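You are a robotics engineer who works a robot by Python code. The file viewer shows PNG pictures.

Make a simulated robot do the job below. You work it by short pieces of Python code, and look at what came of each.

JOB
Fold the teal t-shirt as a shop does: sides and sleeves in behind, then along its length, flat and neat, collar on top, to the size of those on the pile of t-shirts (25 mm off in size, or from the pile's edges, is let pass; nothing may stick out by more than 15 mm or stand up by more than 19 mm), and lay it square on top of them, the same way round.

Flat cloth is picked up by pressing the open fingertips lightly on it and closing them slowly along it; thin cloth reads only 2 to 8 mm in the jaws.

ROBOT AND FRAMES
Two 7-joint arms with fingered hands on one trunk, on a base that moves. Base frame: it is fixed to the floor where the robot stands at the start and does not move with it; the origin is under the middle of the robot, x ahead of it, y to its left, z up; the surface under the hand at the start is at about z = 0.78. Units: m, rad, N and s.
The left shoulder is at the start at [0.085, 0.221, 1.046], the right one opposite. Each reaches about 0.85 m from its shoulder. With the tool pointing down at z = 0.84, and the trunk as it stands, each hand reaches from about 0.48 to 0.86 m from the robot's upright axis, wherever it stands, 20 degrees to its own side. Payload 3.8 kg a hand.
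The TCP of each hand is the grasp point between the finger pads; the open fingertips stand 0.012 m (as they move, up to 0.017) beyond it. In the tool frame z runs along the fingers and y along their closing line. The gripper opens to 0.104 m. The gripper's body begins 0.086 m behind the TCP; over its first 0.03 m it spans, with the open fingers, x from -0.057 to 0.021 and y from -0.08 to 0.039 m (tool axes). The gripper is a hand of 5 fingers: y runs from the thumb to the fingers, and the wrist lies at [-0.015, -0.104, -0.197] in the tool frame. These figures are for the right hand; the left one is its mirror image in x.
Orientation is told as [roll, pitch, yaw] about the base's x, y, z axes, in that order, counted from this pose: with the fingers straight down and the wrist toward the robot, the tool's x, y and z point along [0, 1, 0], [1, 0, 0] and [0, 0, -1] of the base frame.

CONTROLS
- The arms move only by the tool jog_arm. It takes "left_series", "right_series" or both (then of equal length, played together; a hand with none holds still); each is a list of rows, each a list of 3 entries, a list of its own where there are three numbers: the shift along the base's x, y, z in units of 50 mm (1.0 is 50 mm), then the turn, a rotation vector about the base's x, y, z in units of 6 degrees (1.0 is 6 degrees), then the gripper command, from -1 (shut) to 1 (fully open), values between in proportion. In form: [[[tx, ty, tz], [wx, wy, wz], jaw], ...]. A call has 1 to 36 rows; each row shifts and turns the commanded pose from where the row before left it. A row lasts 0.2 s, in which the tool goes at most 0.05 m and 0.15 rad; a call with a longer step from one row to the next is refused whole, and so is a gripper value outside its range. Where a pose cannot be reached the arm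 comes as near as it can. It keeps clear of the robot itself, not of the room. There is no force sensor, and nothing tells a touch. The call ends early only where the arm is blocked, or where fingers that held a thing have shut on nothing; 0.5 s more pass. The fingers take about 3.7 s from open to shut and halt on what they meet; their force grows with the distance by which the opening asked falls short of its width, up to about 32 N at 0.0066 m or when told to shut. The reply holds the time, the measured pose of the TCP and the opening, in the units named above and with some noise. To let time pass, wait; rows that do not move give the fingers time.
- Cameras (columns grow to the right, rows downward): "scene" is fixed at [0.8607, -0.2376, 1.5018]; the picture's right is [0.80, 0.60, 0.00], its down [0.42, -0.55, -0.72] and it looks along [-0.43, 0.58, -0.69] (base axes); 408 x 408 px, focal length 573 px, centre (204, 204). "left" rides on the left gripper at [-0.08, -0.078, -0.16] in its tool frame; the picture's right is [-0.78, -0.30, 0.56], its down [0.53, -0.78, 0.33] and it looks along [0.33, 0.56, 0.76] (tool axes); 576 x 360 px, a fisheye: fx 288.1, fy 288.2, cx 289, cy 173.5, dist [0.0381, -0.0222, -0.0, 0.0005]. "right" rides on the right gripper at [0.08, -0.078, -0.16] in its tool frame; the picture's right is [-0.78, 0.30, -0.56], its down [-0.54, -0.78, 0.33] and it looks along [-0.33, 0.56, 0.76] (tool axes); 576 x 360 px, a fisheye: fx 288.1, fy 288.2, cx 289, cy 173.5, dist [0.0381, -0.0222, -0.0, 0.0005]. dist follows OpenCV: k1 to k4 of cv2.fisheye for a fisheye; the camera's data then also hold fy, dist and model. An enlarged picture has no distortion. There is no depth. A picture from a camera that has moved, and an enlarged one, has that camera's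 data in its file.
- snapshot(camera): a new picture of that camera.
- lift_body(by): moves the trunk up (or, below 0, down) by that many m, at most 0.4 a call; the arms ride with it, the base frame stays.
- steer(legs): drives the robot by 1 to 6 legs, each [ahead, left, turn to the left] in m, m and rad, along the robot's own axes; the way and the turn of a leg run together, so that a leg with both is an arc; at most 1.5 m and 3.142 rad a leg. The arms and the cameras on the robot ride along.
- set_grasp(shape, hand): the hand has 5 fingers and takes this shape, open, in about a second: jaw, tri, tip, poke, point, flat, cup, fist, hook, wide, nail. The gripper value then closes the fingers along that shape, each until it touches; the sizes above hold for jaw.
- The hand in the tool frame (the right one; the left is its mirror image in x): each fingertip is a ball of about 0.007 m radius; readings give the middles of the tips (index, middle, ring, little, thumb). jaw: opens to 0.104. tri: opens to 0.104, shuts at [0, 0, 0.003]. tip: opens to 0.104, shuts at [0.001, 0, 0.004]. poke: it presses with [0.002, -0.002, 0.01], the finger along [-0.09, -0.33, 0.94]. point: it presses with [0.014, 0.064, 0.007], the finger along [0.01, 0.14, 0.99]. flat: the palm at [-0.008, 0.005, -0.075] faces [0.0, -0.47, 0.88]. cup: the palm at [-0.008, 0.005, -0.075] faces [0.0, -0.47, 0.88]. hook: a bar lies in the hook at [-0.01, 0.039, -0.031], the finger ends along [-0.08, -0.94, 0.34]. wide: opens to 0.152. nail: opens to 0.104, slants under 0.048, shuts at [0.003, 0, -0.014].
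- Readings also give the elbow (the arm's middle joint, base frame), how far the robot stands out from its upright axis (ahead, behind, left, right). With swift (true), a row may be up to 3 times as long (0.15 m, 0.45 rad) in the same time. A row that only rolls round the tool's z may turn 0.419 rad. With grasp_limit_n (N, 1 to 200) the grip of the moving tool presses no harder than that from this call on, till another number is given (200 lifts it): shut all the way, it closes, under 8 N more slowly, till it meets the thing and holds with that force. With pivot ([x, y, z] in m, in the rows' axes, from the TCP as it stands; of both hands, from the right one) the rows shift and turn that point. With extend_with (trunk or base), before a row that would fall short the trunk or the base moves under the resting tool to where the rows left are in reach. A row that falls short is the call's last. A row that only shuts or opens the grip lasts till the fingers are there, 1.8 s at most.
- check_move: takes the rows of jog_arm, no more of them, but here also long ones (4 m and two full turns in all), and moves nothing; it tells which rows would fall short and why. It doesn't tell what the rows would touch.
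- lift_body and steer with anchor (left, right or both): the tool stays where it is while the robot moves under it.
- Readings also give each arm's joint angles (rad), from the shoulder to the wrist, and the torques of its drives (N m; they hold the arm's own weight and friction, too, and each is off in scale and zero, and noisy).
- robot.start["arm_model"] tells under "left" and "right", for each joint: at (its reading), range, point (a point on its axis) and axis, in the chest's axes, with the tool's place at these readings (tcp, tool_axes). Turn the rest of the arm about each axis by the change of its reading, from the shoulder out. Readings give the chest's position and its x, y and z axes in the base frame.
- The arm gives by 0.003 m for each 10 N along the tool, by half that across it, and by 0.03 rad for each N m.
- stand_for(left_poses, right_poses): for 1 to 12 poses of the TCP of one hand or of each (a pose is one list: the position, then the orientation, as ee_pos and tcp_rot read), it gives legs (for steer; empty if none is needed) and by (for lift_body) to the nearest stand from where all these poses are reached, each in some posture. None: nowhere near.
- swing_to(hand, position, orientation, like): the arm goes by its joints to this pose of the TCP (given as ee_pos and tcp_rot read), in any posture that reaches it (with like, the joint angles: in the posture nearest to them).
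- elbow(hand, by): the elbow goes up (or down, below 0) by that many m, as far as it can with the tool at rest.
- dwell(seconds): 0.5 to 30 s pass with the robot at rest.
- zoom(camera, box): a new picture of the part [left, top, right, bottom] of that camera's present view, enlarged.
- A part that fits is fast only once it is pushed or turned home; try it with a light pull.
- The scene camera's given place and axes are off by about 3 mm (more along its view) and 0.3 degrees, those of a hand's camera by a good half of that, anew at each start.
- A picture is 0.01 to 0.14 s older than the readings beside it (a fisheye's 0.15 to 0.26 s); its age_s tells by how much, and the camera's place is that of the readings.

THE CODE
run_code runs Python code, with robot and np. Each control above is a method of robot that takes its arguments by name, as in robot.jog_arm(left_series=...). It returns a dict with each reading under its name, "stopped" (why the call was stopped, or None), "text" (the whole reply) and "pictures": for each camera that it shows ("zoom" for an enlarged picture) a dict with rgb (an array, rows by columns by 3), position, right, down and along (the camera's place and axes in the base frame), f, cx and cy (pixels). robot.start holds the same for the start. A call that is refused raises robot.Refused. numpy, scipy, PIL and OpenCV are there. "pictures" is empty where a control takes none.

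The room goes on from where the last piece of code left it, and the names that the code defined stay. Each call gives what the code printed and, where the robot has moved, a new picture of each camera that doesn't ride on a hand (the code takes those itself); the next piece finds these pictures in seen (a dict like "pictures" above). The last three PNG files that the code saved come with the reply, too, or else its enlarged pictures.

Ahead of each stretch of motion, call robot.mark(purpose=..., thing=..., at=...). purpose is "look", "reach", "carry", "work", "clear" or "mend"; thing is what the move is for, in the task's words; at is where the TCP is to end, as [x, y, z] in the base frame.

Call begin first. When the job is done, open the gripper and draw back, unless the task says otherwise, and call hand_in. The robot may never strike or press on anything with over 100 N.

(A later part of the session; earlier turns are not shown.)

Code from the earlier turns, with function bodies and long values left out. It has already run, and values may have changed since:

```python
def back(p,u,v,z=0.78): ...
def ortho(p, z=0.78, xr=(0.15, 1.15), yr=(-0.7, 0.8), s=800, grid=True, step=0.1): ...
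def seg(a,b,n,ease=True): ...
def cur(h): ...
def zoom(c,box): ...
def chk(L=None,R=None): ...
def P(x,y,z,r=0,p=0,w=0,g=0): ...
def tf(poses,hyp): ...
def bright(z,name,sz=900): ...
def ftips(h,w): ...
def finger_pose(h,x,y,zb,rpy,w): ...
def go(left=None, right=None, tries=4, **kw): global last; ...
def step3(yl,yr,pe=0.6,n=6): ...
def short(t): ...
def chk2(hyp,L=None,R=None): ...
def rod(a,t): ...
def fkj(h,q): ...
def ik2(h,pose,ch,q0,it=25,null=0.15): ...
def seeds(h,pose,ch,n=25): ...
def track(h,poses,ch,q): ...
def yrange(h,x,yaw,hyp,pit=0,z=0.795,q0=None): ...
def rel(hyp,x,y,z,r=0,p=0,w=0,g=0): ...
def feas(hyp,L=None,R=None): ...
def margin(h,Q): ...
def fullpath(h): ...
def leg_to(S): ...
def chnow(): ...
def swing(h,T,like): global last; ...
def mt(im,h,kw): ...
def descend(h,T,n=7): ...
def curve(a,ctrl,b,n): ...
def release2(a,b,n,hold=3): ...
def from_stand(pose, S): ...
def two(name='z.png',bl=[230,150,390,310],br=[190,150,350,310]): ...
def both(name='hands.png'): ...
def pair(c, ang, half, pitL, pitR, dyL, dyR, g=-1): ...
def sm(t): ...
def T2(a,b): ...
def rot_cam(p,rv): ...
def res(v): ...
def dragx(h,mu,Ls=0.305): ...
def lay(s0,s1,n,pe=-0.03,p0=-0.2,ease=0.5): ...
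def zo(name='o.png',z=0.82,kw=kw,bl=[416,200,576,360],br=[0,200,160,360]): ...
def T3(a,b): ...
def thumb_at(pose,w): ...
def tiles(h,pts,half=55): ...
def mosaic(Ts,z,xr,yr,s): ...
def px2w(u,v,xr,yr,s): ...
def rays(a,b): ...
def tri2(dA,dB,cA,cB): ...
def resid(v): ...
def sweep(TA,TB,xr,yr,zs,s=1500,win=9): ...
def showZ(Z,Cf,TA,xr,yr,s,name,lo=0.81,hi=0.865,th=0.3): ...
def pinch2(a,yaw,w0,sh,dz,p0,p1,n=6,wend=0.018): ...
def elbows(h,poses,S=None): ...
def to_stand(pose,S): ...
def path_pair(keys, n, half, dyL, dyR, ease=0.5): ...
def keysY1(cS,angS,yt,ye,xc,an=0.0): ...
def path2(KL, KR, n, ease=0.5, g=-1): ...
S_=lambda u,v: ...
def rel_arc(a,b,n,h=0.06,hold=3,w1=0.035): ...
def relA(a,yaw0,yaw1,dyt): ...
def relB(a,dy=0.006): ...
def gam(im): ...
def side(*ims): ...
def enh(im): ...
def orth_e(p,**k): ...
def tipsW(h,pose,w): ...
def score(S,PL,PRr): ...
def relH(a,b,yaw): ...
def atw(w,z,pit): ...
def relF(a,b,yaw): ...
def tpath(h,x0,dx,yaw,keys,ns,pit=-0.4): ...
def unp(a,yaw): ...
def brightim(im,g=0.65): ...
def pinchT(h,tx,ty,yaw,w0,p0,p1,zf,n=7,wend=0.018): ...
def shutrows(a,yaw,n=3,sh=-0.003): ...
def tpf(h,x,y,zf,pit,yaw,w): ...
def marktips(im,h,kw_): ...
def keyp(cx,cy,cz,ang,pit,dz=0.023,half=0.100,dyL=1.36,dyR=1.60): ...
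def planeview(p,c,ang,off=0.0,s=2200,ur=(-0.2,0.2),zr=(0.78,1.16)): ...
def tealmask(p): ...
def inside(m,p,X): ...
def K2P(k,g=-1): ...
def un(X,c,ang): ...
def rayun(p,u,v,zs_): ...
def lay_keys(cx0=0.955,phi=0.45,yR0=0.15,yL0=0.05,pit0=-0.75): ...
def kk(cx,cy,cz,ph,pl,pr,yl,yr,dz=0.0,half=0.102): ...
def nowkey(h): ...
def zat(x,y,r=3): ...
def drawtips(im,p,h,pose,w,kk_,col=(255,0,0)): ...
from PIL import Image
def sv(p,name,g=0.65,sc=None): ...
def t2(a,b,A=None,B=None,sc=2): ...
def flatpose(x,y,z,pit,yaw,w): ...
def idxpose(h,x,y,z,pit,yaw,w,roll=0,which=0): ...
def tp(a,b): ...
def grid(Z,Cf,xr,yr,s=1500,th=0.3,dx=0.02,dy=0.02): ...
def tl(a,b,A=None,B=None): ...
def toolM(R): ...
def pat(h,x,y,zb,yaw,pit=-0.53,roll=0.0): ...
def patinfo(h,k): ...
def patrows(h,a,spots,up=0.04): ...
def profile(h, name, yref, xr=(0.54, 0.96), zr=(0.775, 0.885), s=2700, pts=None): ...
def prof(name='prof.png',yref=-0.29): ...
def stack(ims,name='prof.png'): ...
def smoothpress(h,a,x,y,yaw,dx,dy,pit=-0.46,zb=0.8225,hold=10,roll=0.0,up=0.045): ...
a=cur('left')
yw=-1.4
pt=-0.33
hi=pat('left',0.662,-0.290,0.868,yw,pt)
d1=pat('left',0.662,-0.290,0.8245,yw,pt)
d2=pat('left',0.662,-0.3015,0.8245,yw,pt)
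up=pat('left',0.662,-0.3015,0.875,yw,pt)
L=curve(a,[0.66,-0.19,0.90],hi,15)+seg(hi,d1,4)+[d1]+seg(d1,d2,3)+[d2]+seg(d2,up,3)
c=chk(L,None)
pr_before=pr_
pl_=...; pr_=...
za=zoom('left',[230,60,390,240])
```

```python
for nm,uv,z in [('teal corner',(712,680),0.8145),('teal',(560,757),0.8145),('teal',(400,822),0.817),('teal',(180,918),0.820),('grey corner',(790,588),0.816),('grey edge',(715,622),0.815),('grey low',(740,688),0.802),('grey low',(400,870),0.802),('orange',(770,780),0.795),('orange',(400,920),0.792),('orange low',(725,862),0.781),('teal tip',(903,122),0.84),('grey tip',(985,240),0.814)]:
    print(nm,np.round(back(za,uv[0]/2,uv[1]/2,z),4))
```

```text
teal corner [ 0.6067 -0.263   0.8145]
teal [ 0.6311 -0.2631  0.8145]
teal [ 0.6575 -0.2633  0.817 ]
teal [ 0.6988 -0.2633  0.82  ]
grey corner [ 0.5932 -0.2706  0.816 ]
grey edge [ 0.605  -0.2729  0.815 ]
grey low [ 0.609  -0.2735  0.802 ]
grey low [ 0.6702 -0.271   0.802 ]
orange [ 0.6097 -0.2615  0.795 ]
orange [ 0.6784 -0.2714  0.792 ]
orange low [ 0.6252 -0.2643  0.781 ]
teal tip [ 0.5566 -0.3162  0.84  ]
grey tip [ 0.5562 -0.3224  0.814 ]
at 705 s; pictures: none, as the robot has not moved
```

```python
aL=cur('left'); aR=cur('right')
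kL=P(0.615,-0.17,1.04,0,-0.05,-0.3,1); kR=P(0.61,-0.535,1.05,0,-0.03,0.12,1)
L=curve(aL,[0.63,-0.19,0.97],kL,14); R=seg(aR,kR,6); R+=[kR]*(len(L)-len(R))
c=chk(L,R); print(c,elbows('right',[kR]))
if 'every row' in c:
    robot.mark(purpose='clear',thing="teal t-shirt: hands clear and open",at=[0.615,-0.17,1.04])
    r=go(L,R)
    r=robot.set_grasp(shape='jaw',hand='left'); r=robot.set_grasp(shape='jaw',hand='right')
    print(r['left_grip_width'],r['right_grip_width'],r['left_ee_pos'],r['right_ee_pos'])
    pl_,pr_=both('s21.png'); print(pl_['position'],pr_['position'])
    i1=brightim(ortho(pl_,z=0.825,xr=(0.52,0.98),yr=(-0.58,-0.22),s=1600,step=0.05),0.7)
    i2=brightim(ortho(pr_,z=0.825,xr=(0.52,0.98),yr=(-0.58,-0.22),s=1600,step=0.05),0.6)
    o=Image.new('RGB',(i1.width*2,i1.height)); o.paste(i1,(0,0)); o.paste(i2,(i1.width,0)); o.save('o2.png')
```

```text
every row is in reach [([0.24, -0.61, 1.06], np.float64(0.0))]
t 707.9 stopped None
left [0.6149, -0.1681, 1.0389] [0.002, -0.049, -0.304] w 0.0 elb [0.5651, 0.1949, 1.151] cmd [ 0.615 -0.17   1.04 ]
right [0.61, -0.5336, 1.0485] [-0.003, -0.035, 0.12] w 0.0 elb [0.235, -0.615, 1.056] cmd [ 0.61  -0.535  1.05 ]
base [0.1852, -0.0913, -0.149] chest [0.2314, -0.0971, 1.0568] [-0.138, 0.319]
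0.0992 0.0976 [0.6149, -0.1682, 1.0385] [0.61, -0.5336, 1.0483]
[ 0.5089 -0.2193  1.1935] [ 0.517  -0.4642  1.2061]
at 710 s; pictures: scene, s21.png, o2.png
```

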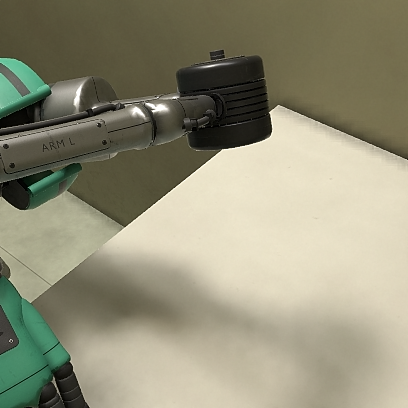

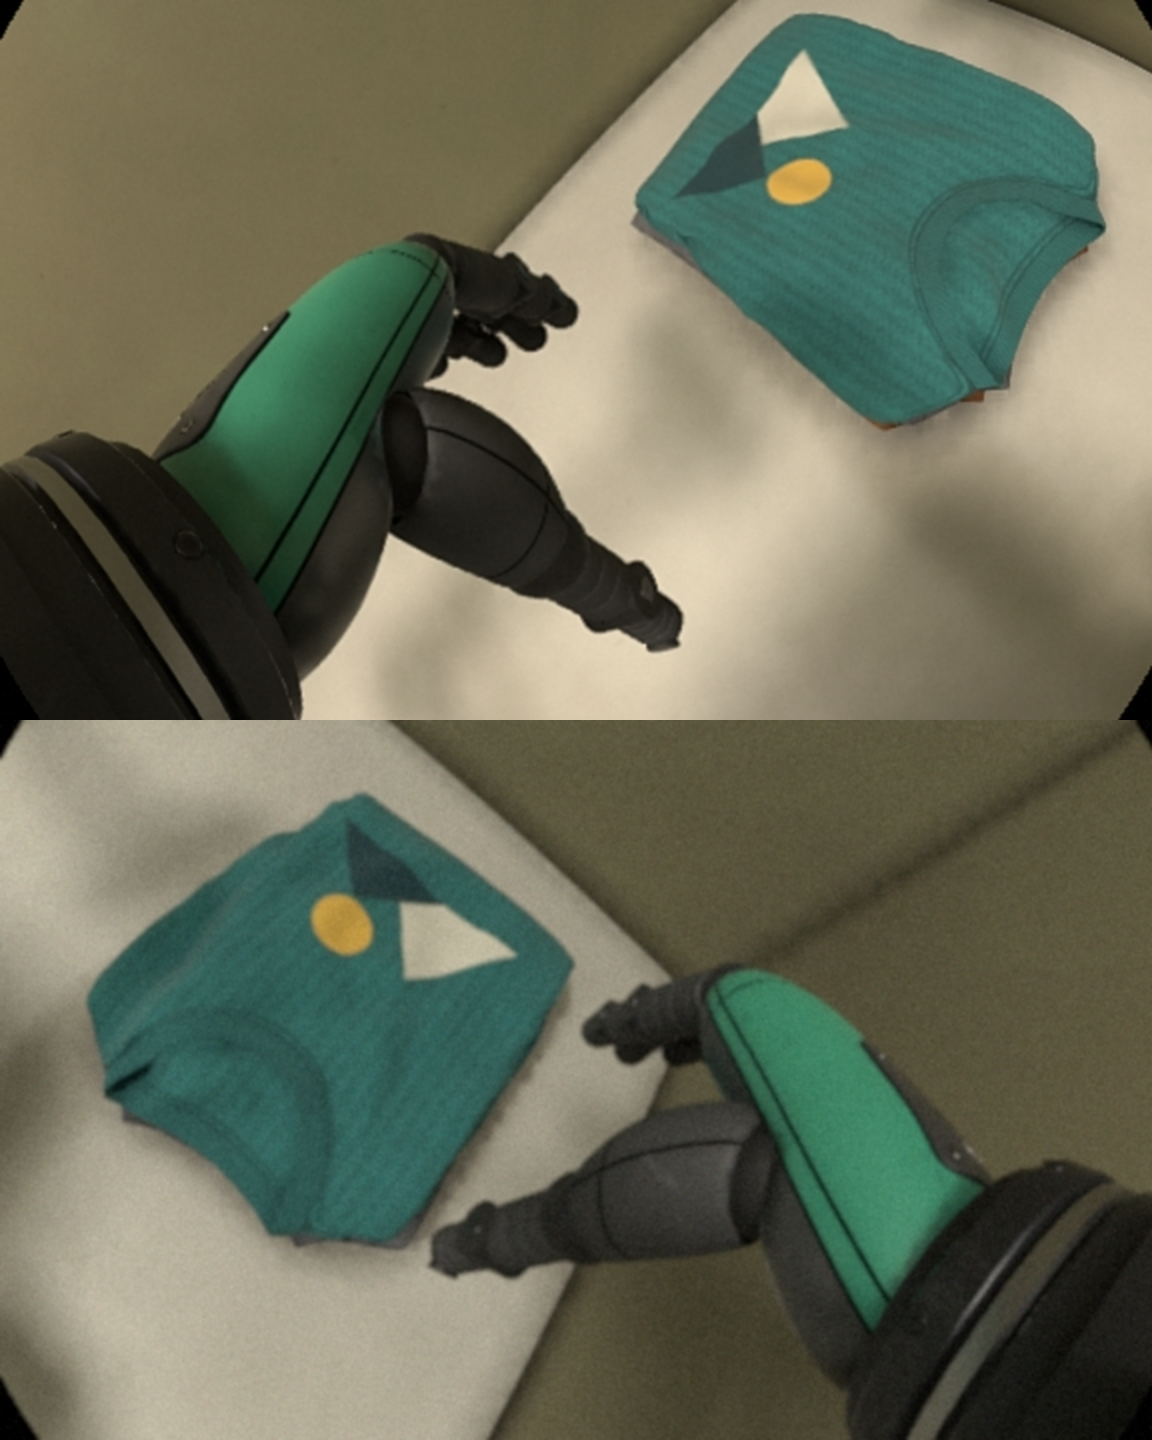

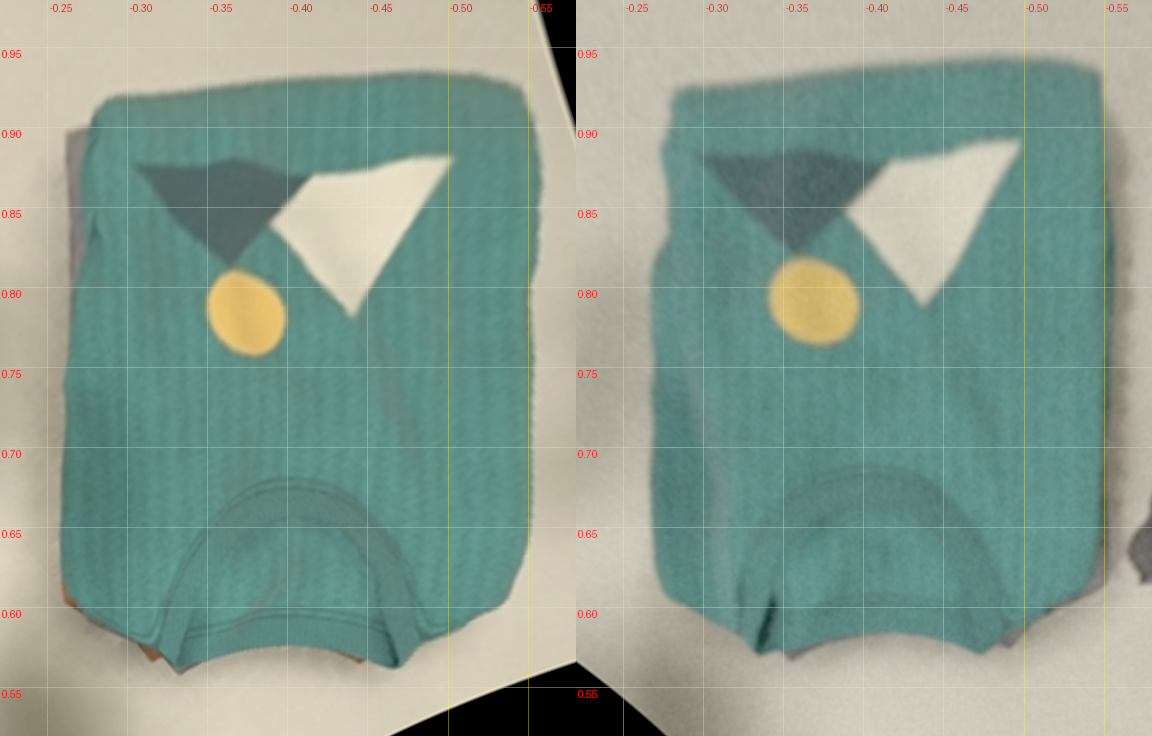

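Request:
hand_in()

```text
Handed in.
```

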